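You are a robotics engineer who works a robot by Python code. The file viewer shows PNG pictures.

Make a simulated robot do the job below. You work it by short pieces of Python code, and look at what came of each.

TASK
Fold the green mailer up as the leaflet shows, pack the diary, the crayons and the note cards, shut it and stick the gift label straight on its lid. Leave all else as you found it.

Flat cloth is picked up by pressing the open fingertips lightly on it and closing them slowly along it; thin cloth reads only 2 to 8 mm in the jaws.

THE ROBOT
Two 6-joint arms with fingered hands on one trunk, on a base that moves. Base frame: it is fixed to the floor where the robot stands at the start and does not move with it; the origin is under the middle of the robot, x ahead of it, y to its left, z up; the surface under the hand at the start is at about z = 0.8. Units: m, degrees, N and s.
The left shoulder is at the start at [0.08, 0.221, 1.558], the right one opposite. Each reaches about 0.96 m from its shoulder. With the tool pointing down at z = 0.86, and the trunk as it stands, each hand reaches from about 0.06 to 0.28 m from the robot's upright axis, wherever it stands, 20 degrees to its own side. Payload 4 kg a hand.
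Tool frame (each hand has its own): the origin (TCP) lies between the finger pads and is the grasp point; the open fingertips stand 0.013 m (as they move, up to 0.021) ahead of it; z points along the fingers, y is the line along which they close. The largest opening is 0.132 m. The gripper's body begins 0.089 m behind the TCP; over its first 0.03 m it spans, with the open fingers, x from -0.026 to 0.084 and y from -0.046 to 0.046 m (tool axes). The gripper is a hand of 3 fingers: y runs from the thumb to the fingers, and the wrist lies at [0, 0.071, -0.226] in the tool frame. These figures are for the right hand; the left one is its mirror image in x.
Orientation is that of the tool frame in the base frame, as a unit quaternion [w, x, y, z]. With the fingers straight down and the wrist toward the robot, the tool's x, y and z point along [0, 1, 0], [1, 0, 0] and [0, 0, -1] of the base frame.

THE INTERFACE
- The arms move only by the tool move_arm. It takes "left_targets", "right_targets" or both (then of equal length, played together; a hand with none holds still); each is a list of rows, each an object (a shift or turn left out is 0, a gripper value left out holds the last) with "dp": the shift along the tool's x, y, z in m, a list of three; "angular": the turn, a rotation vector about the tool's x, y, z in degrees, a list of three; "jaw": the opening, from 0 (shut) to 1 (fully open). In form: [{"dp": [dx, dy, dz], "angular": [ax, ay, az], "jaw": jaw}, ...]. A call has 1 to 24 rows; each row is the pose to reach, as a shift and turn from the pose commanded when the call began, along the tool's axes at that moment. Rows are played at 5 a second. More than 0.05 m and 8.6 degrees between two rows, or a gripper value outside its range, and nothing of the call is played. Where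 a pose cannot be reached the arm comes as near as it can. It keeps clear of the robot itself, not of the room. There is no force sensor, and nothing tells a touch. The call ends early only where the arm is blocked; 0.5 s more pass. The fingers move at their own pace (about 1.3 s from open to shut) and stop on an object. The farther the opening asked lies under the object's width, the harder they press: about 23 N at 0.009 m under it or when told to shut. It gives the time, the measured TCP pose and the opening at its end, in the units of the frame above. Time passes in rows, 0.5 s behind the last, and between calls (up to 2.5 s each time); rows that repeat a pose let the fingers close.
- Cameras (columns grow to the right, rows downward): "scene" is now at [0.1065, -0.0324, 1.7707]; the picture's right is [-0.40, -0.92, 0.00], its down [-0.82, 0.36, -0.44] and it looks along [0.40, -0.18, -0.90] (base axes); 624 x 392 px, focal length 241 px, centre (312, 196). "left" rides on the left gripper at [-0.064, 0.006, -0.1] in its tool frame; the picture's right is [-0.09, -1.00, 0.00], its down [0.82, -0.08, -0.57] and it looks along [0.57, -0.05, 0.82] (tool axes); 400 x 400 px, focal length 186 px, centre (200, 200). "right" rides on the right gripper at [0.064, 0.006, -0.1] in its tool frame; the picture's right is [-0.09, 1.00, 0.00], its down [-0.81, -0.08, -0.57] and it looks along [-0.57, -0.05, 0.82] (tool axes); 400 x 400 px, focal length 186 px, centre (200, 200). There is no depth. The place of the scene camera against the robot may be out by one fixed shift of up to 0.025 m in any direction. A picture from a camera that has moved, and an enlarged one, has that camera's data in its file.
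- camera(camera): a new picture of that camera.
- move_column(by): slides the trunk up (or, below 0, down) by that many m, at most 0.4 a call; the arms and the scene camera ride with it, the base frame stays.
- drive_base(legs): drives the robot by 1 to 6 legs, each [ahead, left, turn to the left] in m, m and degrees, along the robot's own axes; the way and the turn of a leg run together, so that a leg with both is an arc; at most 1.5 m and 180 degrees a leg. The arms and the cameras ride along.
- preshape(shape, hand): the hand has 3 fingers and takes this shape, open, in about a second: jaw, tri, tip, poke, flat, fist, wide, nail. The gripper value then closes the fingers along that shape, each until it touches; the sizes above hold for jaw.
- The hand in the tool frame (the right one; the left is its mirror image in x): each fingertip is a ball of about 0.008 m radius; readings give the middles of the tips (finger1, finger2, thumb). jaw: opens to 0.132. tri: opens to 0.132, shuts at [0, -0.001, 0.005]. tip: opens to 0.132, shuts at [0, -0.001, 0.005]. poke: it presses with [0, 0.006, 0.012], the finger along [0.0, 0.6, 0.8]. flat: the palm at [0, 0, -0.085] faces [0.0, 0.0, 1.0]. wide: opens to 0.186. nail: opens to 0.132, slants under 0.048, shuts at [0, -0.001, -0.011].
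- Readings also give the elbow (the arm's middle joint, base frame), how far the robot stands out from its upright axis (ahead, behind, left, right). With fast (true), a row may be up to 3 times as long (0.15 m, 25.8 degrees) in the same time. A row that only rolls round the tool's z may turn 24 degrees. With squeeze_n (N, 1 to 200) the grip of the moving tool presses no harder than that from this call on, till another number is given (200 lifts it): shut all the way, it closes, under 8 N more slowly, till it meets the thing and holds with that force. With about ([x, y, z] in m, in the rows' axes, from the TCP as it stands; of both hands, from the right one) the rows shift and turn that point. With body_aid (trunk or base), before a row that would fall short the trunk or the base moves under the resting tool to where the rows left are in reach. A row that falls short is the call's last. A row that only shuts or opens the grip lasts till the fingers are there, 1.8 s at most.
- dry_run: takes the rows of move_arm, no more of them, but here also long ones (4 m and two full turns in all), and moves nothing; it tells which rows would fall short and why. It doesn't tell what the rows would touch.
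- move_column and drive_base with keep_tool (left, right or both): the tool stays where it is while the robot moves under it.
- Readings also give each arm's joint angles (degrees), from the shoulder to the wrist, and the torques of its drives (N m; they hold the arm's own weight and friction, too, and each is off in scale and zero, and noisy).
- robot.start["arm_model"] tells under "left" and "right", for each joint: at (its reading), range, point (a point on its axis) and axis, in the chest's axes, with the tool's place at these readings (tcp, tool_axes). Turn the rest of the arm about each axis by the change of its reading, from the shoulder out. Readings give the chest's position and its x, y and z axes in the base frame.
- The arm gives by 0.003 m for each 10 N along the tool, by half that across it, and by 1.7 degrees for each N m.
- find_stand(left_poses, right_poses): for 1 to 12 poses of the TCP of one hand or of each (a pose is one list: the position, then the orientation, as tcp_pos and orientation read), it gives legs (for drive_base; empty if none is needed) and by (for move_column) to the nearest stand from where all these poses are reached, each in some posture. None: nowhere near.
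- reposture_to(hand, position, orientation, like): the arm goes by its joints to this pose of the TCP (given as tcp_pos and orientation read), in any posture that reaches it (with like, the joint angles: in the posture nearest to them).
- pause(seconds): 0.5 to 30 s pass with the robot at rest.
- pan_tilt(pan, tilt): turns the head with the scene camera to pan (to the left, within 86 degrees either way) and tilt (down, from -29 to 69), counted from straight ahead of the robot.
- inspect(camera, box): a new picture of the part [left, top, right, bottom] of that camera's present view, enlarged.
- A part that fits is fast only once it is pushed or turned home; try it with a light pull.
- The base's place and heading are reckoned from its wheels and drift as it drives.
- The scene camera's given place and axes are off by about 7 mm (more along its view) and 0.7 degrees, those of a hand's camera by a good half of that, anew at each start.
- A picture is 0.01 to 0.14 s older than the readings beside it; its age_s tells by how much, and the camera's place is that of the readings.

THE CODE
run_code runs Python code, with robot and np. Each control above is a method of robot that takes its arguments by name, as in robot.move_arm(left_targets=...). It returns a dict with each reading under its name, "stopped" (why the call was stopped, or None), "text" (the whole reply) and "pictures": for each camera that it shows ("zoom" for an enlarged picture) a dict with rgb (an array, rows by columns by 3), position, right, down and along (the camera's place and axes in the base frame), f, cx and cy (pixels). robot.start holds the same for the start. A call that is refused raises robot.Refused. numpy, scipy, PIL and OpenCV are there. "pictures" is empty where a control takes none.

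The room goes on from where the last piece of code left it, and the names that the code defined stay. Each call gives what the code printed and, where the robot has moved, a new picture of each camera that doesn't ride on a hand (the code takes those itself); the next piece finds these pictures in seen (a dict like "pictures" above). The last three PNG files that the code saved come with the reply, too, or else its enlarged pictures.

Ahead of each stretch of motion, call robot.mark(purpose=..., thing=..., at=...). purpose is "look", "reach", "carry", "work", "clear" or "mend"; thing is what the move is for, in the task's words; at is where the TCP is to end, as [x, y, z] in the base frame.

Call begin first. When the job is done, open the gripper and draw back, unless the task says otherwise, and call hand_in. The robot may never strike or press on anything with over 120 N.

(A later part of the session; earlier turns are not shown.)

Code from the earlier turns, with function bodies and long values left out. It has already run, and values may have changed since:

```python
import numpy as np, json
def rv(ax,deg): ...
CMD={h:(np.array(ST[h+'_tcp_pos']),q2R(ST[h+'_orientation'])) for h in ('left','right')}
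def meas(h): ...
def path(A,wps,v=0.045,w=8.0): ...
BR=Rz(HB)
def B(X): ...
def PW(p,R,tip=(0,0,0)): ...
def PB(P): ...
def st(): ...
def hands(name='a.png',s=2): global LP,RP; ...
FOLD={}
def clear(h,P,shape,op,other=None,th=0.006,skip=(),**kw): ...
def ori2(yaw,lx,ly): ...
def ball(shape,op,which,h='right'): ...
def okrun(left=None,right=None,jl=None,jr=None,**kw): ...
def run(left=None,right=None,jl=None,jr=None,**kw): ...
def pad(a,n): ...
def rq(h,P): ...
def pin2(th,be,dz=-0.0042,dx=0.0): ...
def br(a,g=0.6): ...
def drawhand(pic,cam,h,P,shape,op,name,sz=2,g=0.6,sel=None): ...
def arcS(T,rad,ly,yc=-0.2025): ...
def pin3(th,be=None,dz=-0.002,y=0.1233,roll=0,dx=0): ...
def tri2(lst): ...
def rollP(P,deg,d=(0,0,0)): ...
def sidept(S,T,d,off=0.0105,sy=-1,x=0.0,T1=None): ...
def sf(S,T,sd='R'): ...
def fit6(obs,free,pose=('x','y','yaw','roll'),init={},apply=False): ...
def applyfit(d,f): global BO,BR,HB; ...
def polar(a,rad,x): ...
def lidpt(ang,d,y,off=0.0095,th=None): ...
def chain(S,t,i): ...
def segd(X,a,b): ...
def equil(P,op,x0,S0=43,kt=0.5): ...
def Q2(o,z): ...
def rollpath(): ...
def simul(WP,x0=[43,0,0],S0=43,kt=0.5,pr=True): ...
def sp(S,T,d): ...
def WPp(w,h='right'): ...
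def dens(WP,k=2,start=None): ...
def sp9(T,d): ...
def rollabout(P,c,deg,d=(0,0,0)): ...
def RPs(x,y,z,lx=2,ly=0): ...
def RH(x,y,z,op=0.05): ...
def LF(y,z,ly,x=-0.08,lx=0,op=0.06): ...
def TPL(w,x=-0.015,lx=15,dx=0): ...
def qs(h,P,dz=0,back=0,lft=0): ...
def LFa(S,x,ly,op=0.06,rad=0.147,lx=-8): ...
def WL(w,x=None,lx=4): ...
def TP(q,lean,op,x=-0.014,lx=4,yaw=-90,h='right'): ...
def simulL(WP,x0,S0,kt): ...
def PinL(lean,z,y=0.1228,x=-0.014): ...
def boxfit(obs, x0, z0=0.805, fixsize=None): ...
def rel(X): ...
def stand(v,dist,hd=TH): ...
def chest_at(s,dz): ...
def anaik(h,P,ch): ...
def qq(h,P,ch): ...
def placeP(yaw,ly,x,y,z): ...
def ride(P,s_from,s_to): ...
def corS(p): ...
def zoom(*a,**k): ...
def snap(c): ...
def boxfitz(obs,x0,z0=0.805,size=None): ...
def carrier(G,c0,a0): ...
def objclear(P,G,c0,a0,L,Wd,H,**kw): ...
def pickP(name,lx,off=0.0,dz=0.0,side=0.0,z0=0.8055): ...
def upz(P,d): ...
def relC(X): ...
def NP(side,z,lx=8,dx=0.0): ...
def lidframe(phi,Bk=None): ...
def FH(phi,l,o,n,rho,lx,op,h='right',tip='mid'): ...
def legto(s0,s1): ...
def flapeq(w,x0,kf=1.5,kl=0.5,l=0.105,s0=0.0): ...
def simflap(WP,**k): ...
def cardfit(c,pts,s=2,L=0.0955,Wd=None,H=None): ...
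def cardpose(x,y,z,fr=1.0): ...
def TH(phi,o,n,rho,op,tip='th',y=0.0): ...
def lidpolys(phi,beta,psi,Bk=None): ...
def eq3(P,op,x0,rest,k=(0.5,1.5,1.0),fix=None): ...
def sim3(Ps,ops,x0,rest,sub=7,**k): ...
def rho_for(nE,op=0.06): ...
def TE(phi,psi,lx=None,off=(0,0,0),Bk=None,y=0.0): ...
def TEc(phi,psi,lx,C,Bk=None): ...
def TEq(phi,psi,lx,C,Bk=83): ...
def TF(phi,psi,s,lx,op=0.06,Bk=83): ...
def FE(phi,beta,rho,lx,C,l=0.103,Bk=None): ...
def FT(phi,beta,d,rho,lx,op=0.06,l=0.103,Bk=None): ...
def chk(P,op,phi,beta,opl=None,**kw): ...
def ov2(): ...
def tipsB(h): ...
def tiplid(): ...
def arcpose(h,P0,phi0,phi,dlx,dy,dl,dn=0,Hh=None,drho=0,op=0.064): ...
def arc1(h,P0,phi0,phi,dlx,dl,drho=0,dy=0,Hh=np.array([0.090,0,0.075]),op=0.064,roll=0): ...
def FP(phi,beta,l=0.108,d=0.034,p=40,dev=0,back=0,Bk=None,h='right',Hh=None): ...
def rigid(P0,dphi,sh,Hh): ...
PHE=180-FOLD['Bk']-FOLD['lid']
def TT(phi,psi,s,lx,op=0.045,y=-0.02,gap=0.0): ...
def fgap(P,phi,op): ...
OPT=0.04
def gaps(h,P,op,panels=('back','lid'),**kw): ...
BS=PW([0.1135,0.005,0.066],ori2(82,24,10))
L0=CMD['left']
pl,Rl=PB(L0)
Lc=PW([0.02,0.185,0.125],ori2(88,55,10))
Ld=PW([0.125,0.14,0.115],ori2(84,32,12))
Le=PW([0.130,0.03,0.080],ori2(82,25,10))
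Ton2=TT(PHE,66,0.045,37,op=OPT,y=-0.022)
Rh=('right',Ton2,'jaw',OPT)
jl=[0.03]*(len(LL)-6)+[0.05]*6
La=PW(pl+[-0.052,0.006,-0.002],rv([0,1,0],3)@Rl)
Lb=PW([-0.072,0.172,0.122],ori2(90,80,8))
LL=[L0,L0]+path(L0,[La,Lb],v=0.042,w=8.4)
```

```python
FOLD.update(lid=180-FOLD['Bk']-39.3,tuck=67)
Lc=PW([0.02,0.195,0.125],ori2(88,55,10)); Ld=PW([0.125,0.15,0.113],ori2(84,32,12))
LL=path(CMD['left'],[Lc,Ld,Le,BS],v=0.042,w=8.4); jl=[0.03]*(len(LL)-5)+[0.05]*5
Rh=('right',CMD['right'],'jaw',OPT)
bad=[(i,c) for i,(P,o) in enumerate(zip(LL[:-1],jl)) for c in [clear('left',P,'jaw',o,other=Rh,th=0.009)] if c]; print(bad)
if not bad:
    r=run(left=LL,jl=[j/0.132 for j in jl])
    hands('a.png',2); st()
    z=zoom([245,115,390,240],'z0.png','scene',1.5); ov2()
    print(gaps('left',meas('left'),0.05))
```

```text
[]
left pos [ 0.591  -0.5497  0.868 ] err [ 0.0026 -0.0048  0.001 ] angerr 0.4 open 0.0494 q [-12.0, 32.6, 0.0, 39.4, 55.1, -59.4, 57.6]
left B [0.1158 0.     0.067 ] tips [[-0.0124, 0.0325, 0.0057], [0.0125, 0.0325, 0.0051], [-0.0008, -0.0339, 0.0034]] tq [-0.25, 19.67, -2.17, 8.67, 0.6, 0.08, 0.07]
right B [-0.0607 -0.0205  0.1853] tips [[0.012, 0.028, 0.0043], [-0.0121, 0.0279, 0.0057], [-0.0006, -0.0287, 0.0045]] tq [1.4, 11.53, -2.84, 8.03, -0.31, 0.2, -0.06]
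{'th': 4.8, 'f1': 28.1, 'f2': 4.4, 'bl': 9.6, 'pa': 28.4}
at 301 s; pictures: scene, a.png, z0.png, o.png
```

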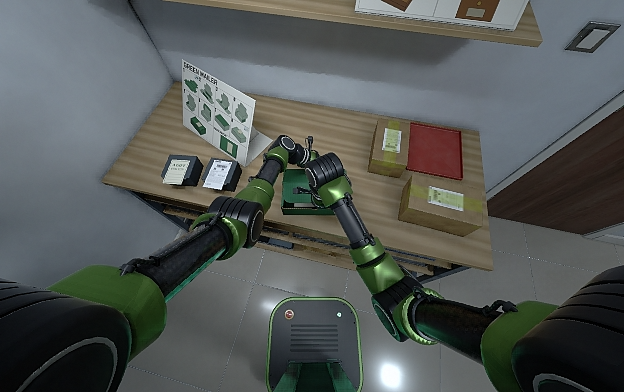

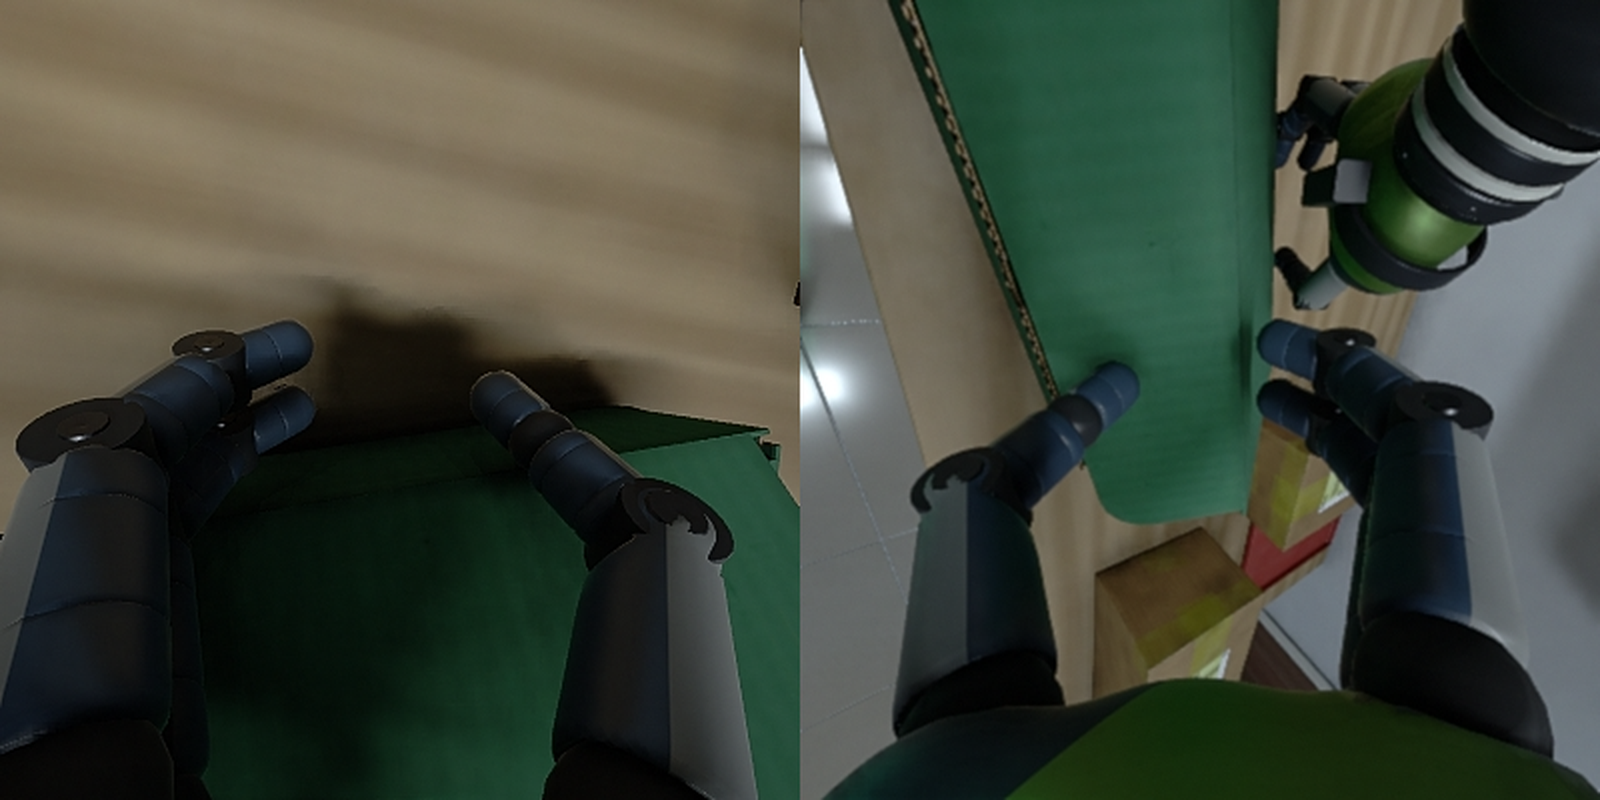

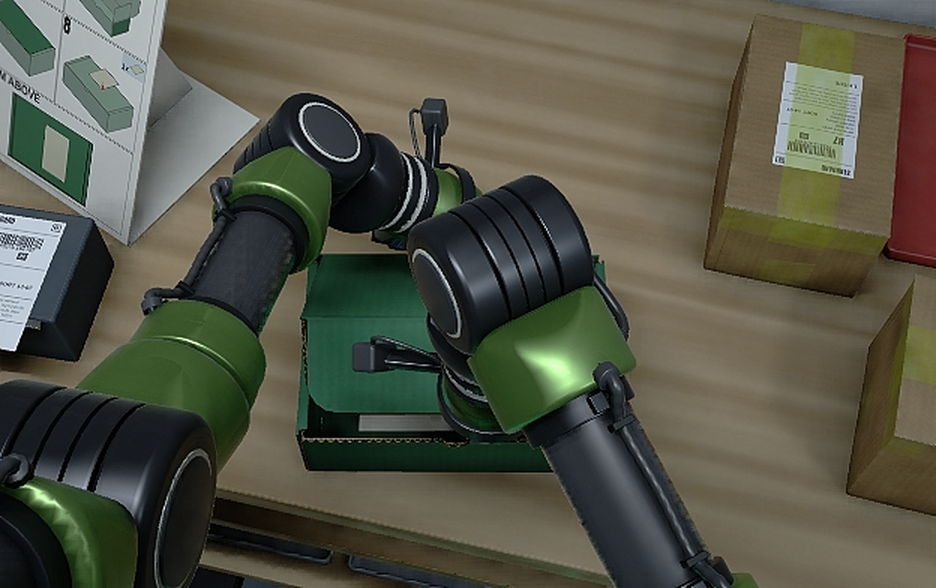

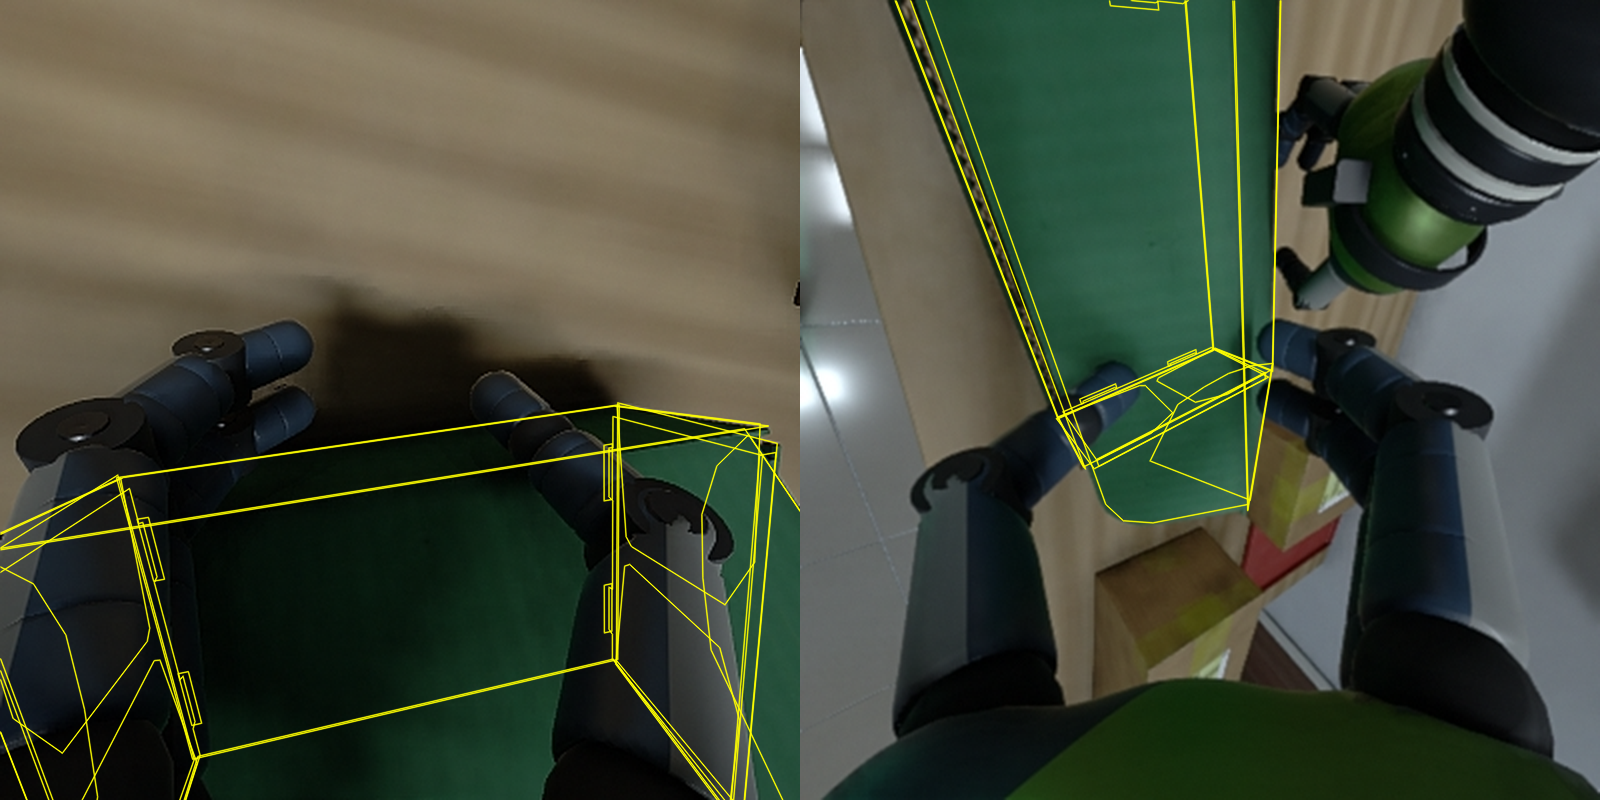

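```python
BS2=(BS[0]+BR@np.array([-0.0055,0,0]),BS[1])
seq=[(39,70,0.045,37),(38.5,78,0.044,36),(38,87,0.043,35),(37,96,0.042,35),(36,104,0.042,35)]
RR=[TT(*a,op=OPT,y=-0.018) for a in seq]
for a,P in zip(seq,RR): print(np.round(PB(P)[0],3),qs('right',P),fgap(P,a[0],OPT),clear('right',P,'jaw',OPT,th=-1,other=('left',BS2,'jaw',0.05)))
robot.mark(purpose='work',thing='tuck flap of the mailer lid',at=[float(t) for t in RR[-1][0]])
r=run(left=[BS2],right=RR)
hands('a.png',2); st()
z=zoom([245,115,390,240],'z0.png','scene',1.5)
FOLD.update(lid=180-FOLD['Bk']-36,tuck=104); ov2()
```

```text
[-0.059 -0.018  0.182] [6, 102, -111, 30] [0.1703 0.0061] []
[-0.056 -0.018  0.175] [7, 100, -111, 30] [0.163  0.0038] []
[-0.052 -0.018  0.168] [8, 98, -110, 29] [0.1549 0.0021] ['HAND f1tip-block 35']
[-0.048 -0.018  0.161] [8, 96, -109, 29] [0.1473 0.0015] ['HAND f1tip-block 29']
[-0.044 -0.018  0.155] [9, 95, -108, 29] [0.1403 0.001 ] ['HAND f1tip-block 25']
left pos [ 0.5845 -0.5464  0.8687] err [ 0.0016 -0.0012  0.0017] angerr 0.2 open 0.0494 q [-11.9, 30.9, 0.0, 42.7, 54.5, -60.3, 58.9]
right pos [ 0.4319 -0.5777  0.9562] err [-0.0006  0.0004  0.0003] angerr 0.2 open 0.0409 q [-27.9, 8.4, 0.0, 95.7, 2.5, -108.5, 29.0]
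left B [0.1095 0.0037 0.0677] tips [[-0.0124, 0.0325, 0.0057], [0.0125, 0.0325, 0.0051], [-0.0008, -0.0339, 0.0034]] tq [-0.6, 19.53, -1.4, 8.27, 0.62, -0.11, 0.19]
right B [-0.0448 -0.0175  0.1552] tips [[0.012, 0.028, 0.0043], [-0.0121, 0.0279, 0.0057], [-0.0006, -0.0287, 0.0045]] tq [2.32, 13.12, -2.89, 8.01, -0.61, 0.52, 0.05]
at 303 s; pictures: scene, a.png, z0.png, o.png
```

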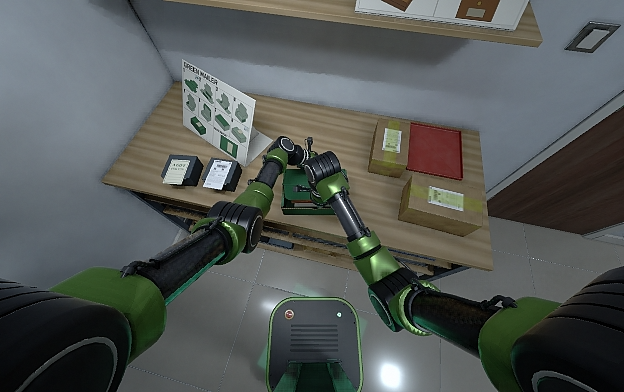

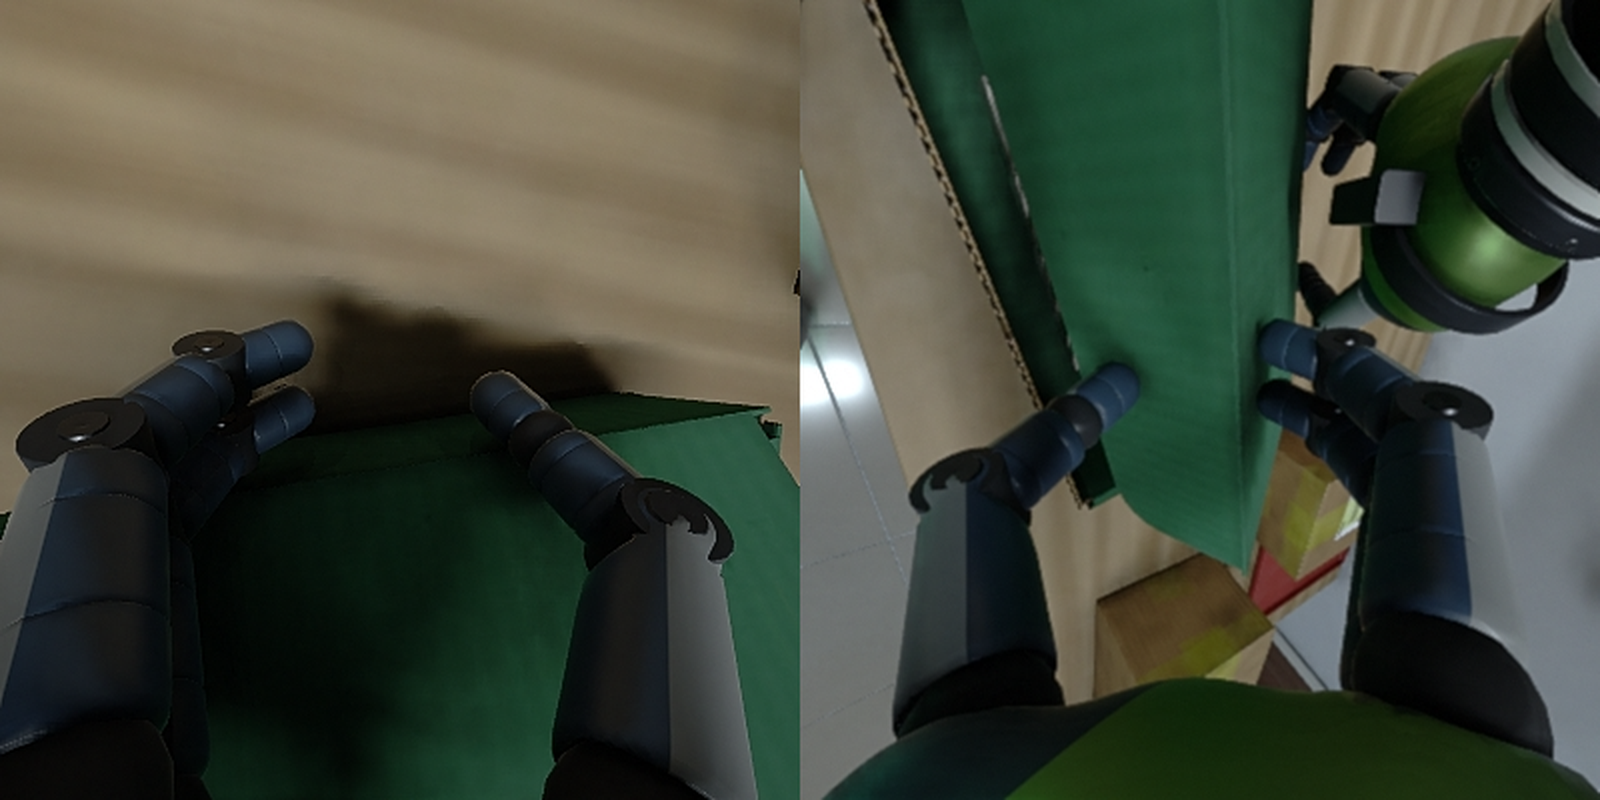

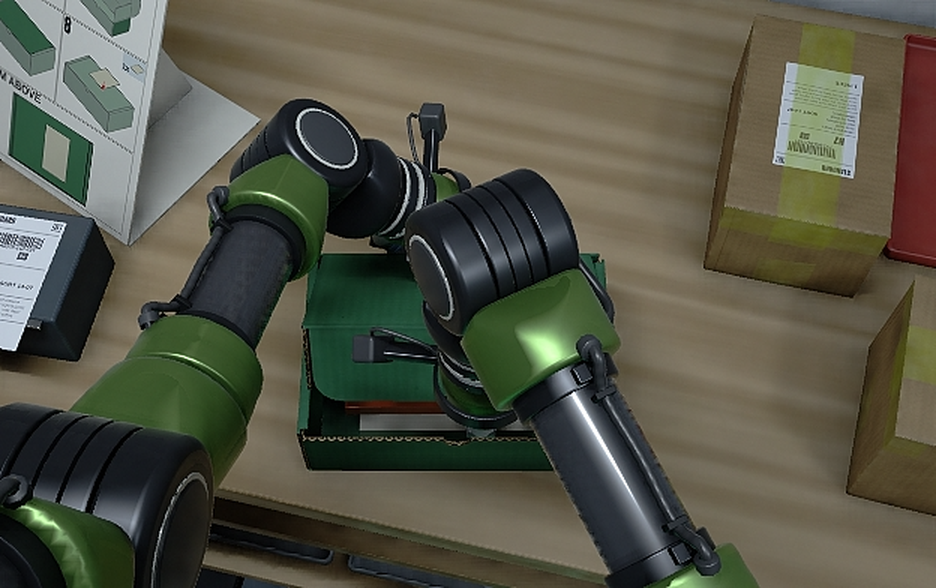

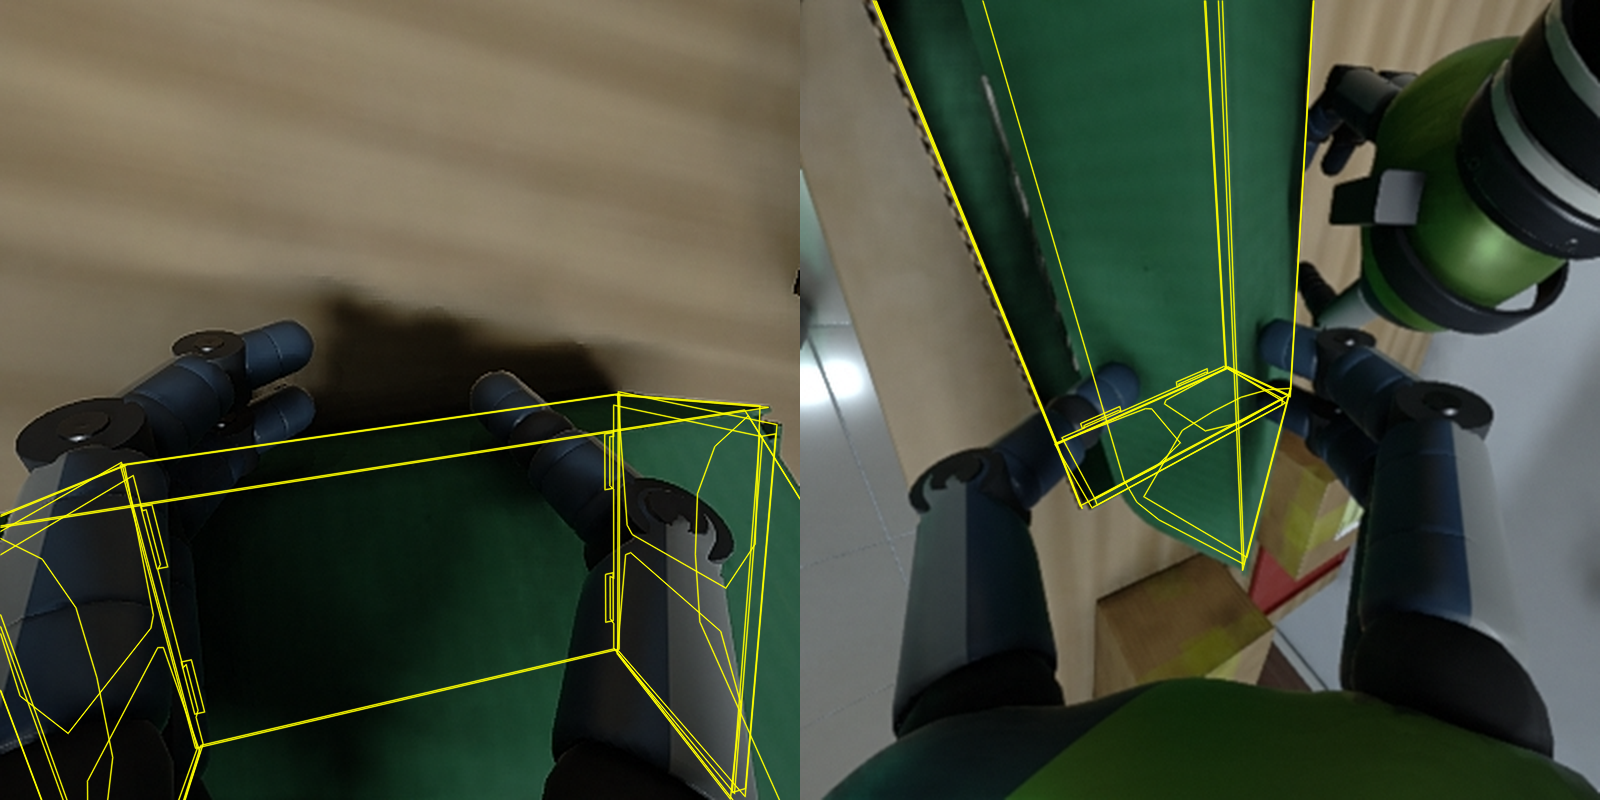

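```python
He=lidframe(36)[0].copy(); E0=CMD['right']
RR=[rigid(E0,dp,(0,0,0),He) for dp in (4,8,12,15)]
for dp,P in zip((4,8,12,15),RR): print(np.round(PB(P)[0],3),qs('right',P),clear('right',P,'jaw',OPT,th=0.012,skip=('lid','tuck'),lid=180-FOLD['Bk']-36+dp))
robot.mark(purpose='work',thing='lid of the mailer',at=[float(t) for t in RR[-1][0]])
r=run(right=RR)
hands('a.png',2); st()
z=zoom([265,150,365,230],'z0.png','scene',1.5)
FOLD.update(lid=180-FOLD['Bk']-21,tuck=100); ov2()
```

```text
[-0.049 -0.018  0.145] [6, 96, -103, 29] []
[-0.054 -0.018  0.136] [3, 97, -97, 30] []
[-0.058 -0.018  0.125] [0, 97, -91, 32] []
[-0.06  -0.018  0.118] [-1, 96, -86, 33] ['front-thdist 11']
right pos [ 0.4162 -0.5791  0.9195] err [-0.0006  0.      0.0008] angerr 0.4 open 0.0404 q [-33.2, -1.5, 0.0, 96.7, -5.5, -87.1, 33.6]
left B [0.1094 0.0034 0.0679] tips [[-0.0124, 0.0325, 0.0057], [0.0125, 0.0325, 0.0051], [-0.0008, -0.0339, 0.0034]] tq [-1.25, 18.49, -1.05, 7.38, 0.53, -0.06, -0.02]
right B [-0.0606 -0.0179  0.1185] tips [[0.012, 0.028, 0.0043], [-0.0121, 0.0279, 0.0057], [-0.0006, -0.0287, 0.0045]] tq [1.2, 9.9, -2.68, 8.38, -0.65, 0.58, 0.0]
at 304 s; pictures: scene, a.png, z0.png, o.png
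```

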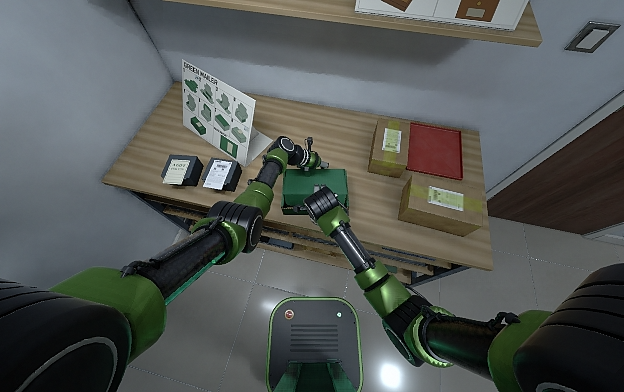

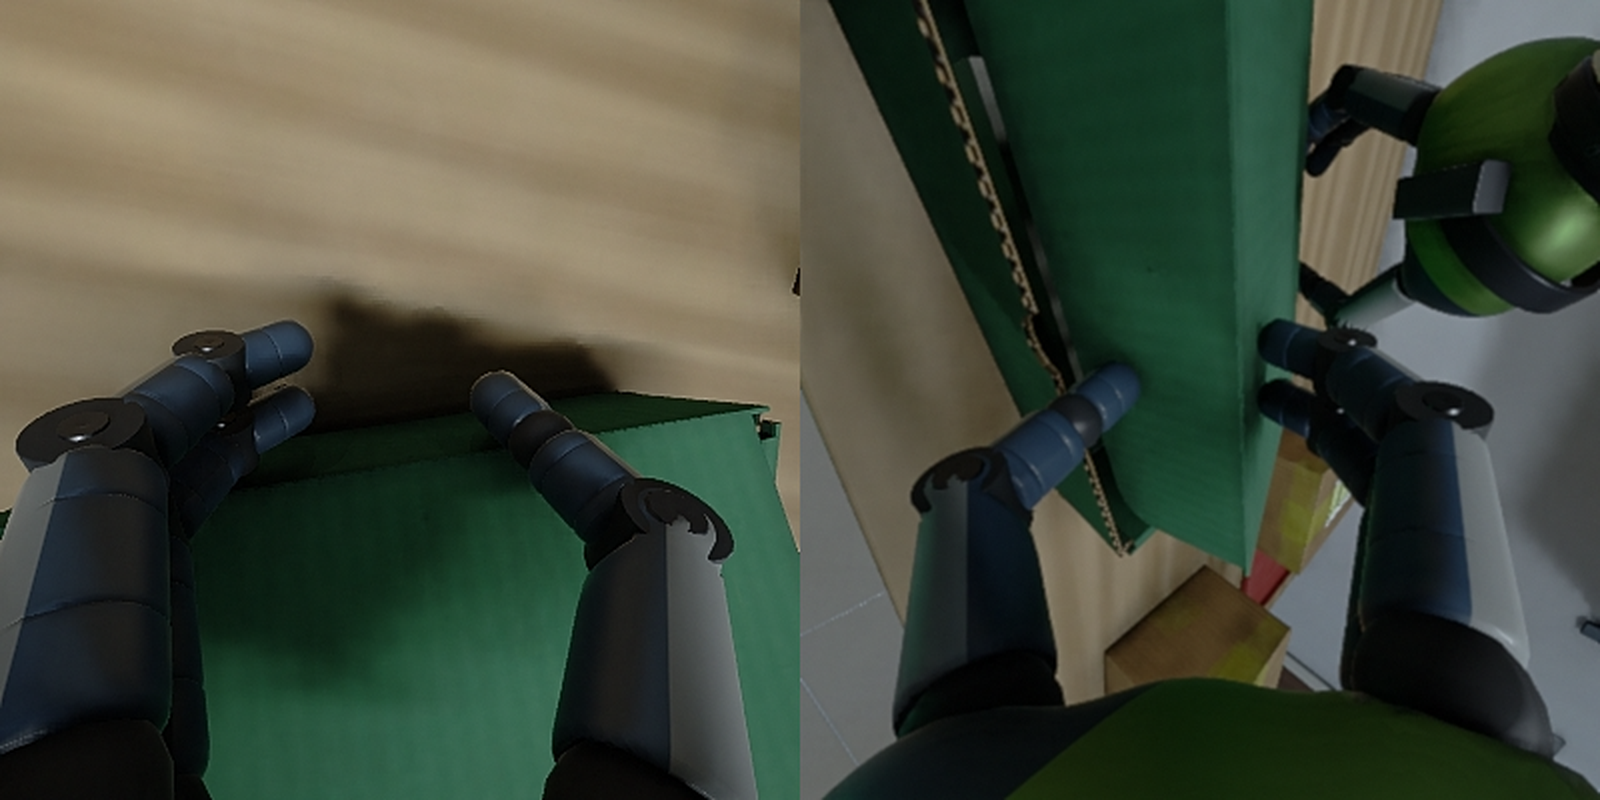

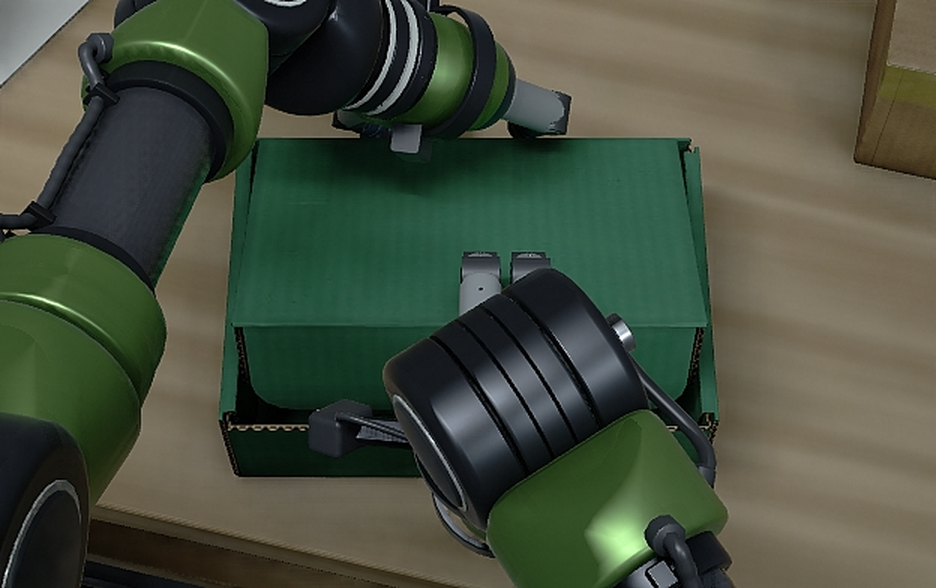

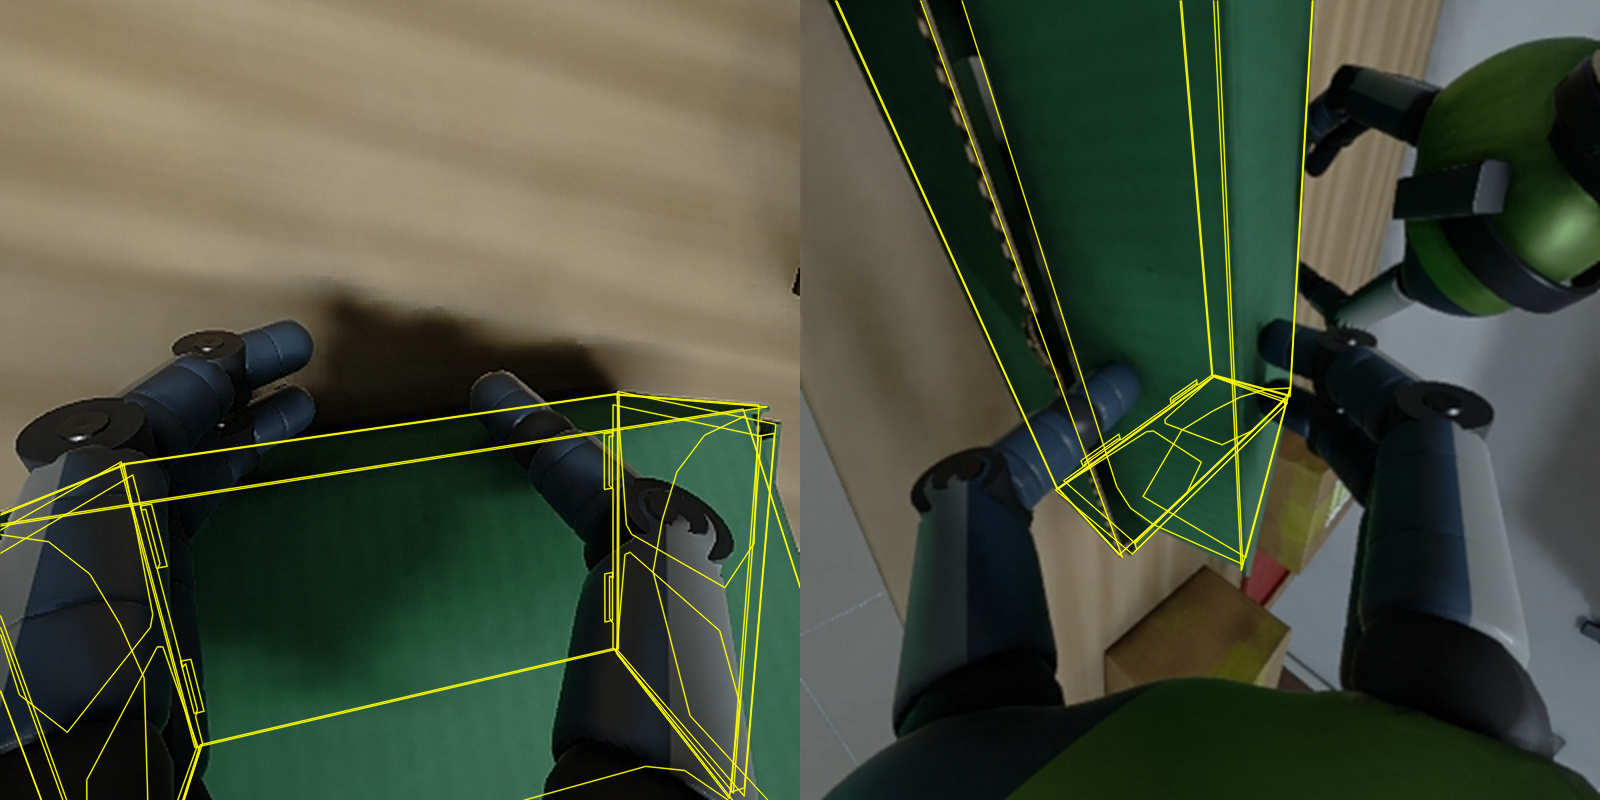

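```python
lF=fgap(CMD['right'],21,OPT); print(lF)
def LF(phi,lx,op,l=0.139,y=-0.018,g=0.0):
    H,u,nn=lidframe(phi); return PW(H+l*u-(0.009+g)*nn+np.array([0,y,0]),ori2(0,lx,0),ball('jaw',op,'ff'))
seq=[(20.3,44,0.044,0.001),(19.7,37,0.05,0.001),(19,31,0.058,0.001),(15,30,0.062,0),(10,30,0.062,0),(5,30,0.062,0),(1,30,0.062,0),(-1.0,30,0.062,0)]
RR=[LF(a,b,c,g=g) for a,b,c,g in seq]
for (a,b,c,g),P in zip(seq,RR): print(np.round(PB(P)[0],3),qs('right',P),'th',np.round(B(P[0]+P[1]@ball('jaw',c,'th')),3),clear('right',P,'jaw',c,th=0.012,skip=('lid','tuck'),lid=180-FOLD['Bk']-a,other=('left',CMD['left'],'jaw',0.05)))
robot.mark(purpose='work',thing='lid of the mailer',at=[float(t) for t in RR[-1][0]])
r=run(right=RR,jr=[s_[2]/0.132 for s_ in seq])
hands('a.png',2); st()
z=zoom([265,150,365,230],'z0.png','scene',1.5)
FOLD.update(lid=180-FOLD['Bk']-0,tuck=82); ov2()
```

```text
[0.1403 0.001 ]
[-0.063 -0.018  0.117] [1, 95, -93, 31] th [-0.081 -0.018  0.092] ['front-thtip 9', 'front-thdist 10']
[-0.068 -0.018  0.117] [4, 94, -100, 30] th [-0.091 -0.018  0.093] ['front-thtip 9']
[-0.073 -0.018  0.116] [7, 92, -106, 30] th [-0.102 -0.018  0.093] []
[-0.079 -0.018  0.106] [6, 91, -106, 30] th [-0.11  -0.018  0.082] []
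[-0.082 -0.018  0.094] [6, 89, -104, 30] th [-0.114 -0.018  0.07 ] []
[-0.085 -0.018  0.082] [6, 87, -102, 30] th [-0.116 -0.018  0.058] []
[-0.086 -0.018  0.073] [6, 86, -100, 30] th [-0.117 -0.018  0.049] []
[-0.086 -0.018  0.068] [6, 85, -99, 30] th [-0.117 -0.018  0.044] []
right pos [ 0.3927 -0.5811  0.8715] err [ 0.002  -0.0003  0.0028] angerr 0.5 open 0.0631 q [-29.3, 5.1, 0.0, 86.4, 4.8, -99.9, 30.3]
left B [0.1097 0.0035 0.0676] tips [[-0.0124, 0.0325, 0.0057], [0.0125, 0.0325, 0.0051], [-0.0008, -0.0339, 0.0034]] tq [-0.62, 17.29, -0.82, 8.83, 0.55, 0.02, 0.05]
right B [-0.0842 -0.0184  0.0705] tips [[0.0123, 0.0397, 0.0063], [-0.0114, 0.0399, 0.006], [-0.0004, -0.0404, 0.0045]] tq [1.31, 9.56, -2.67, 7.04, 0.05, -0.31, 0.0]
at 306 s; pictures: scene, a.png, z0.png, o.png
```

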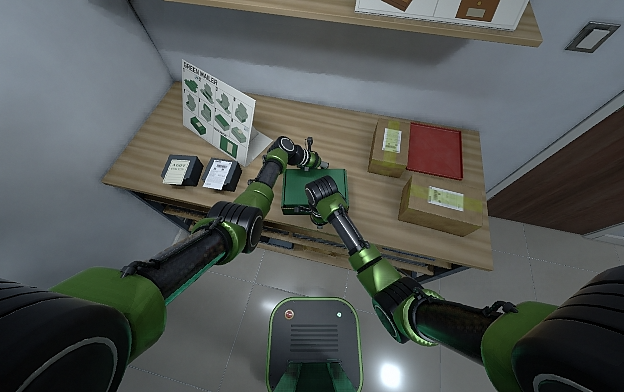

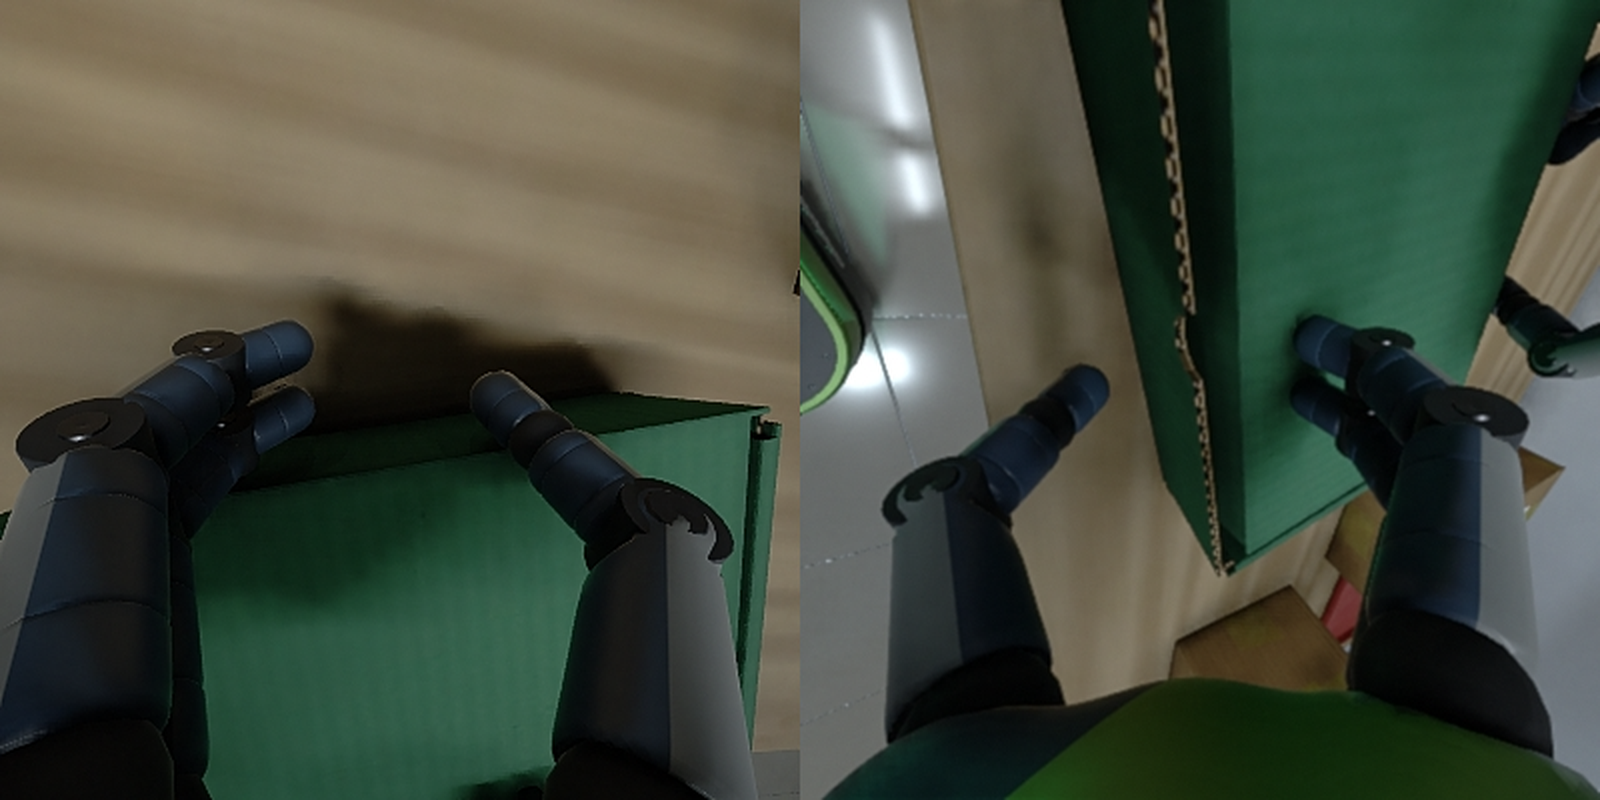

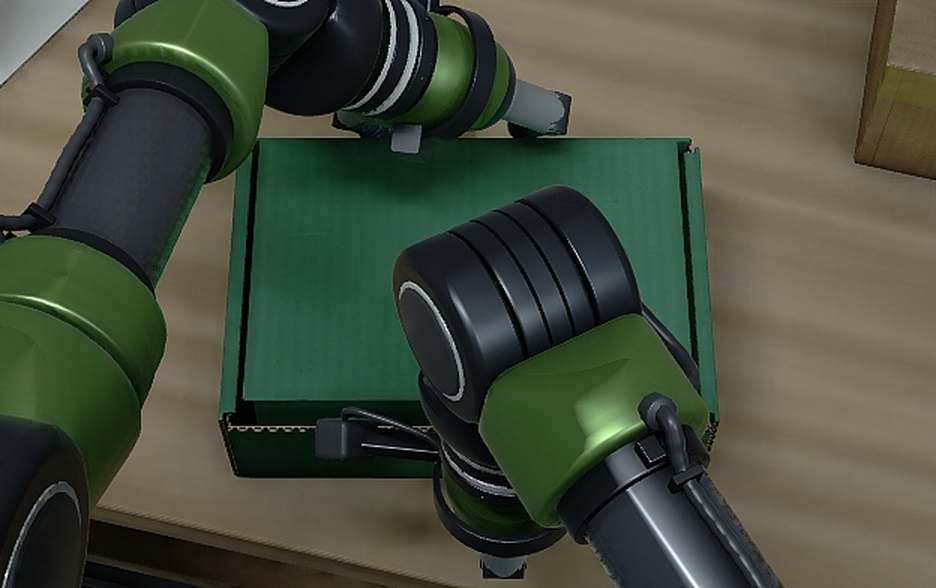

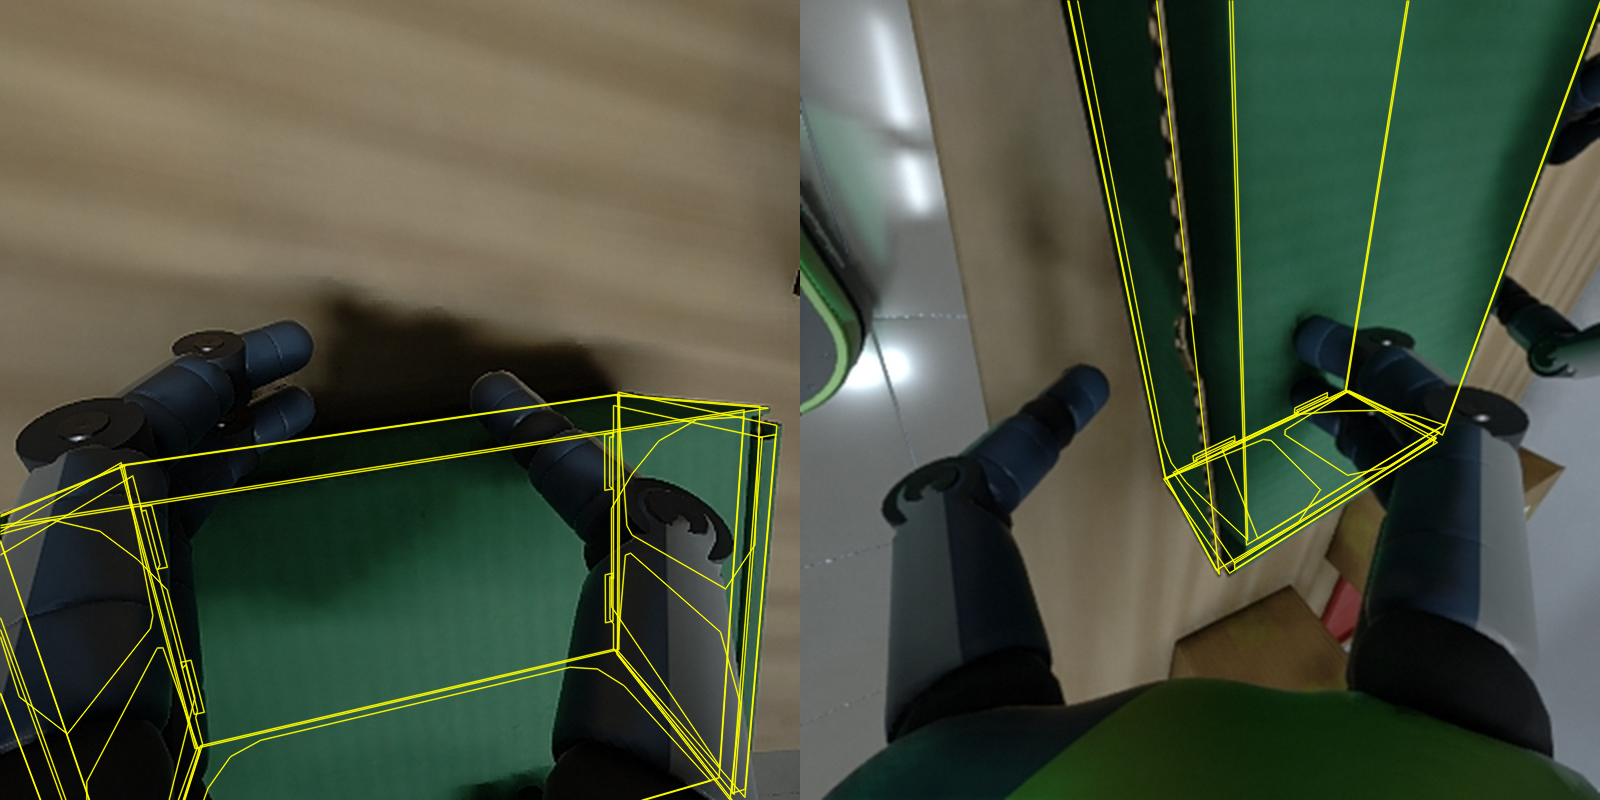

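```python
RR=[LF(-1.0,lx,0.062) for lx in (37,44,50,55.5)]; RR+=[RR[-1]]*2
Lp=[(BS2[0]+BR@np.array([-d_,0,0]),BS2[1]) for d_ in (0,0,0,0.002,0.006,0.010)]
for P in RR[:4]: print(qs('right',P),'th',np.round(B(P[0]+P[1]@ball('jaw',0.062,'th')),4),clear('right',P,'jaw',0.062,th=0.012,skip=('lid','tuck'),other=('left',Lp[-1],'jaw',0.05)))
robot.mark(purpose='work',thing='lid of the mailer',at=[float(t) for t in RR[-1][0]])
r=run(left=Lp,right=RR)
hands('a.png',2); st()
z=zoom([265,150,365,230],'z0.png','scene',1.5); ov2()
```

```text
[2, 87, -92, 31] th [-0.1122 -0.018   0.0359] []
[-1, 88, -84, 33] th [-0.106  -0.018   0.0287] []
[-3, 87, -76, 36] th [-0.1    -0.018   0.0231] ['front-thtip 8']
[-4, 86, -70, 39] th [-0.0941 -0.018   0.0186] ['front-thtip 3', 'front-thdist 11', 'table-thtip 10']
left pos [ 0.5754 -0.5461  0.8696] err [ 0.0025 -0.0002  0.0026] angerr 0.5 open 0.0495 q [-12.0, 28.4, 0.0, 46.7, 53.9, -60.9, 60.5]
right pos [ 0.4003 -0.5809  0.8549] err [-0.0004 -0.0007  0.0003] angerr 0.5 open 0.0623 q [-36.2, -4.6, 0.0, 87.0, -9.7, -70.4, 38.8]
left B [0.1004 0.0046 0.0686] tips [[-0.0124, 0.0325, 0.0057], [0.0125, 0.0325, 0.0051], [-0.0008, -0.0339, 0.0034]] tq [-1.66, 12.14, -1.46, 5.31, 0.3, -1.5, 0.44]
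right B [-0.0766 -0.0187  0.0539] tips [[0.0121, 0.0389, 0.0057], [-0.0121, 0.0379, 0.006], [-0.0004, -0.0419, 0.004]] tq [2.01, 9.15, -2.35, 8.55, -0.67, 0.54, 0.03]
at 308 s; pictures: scene, a.png, z0.png, o.png
```

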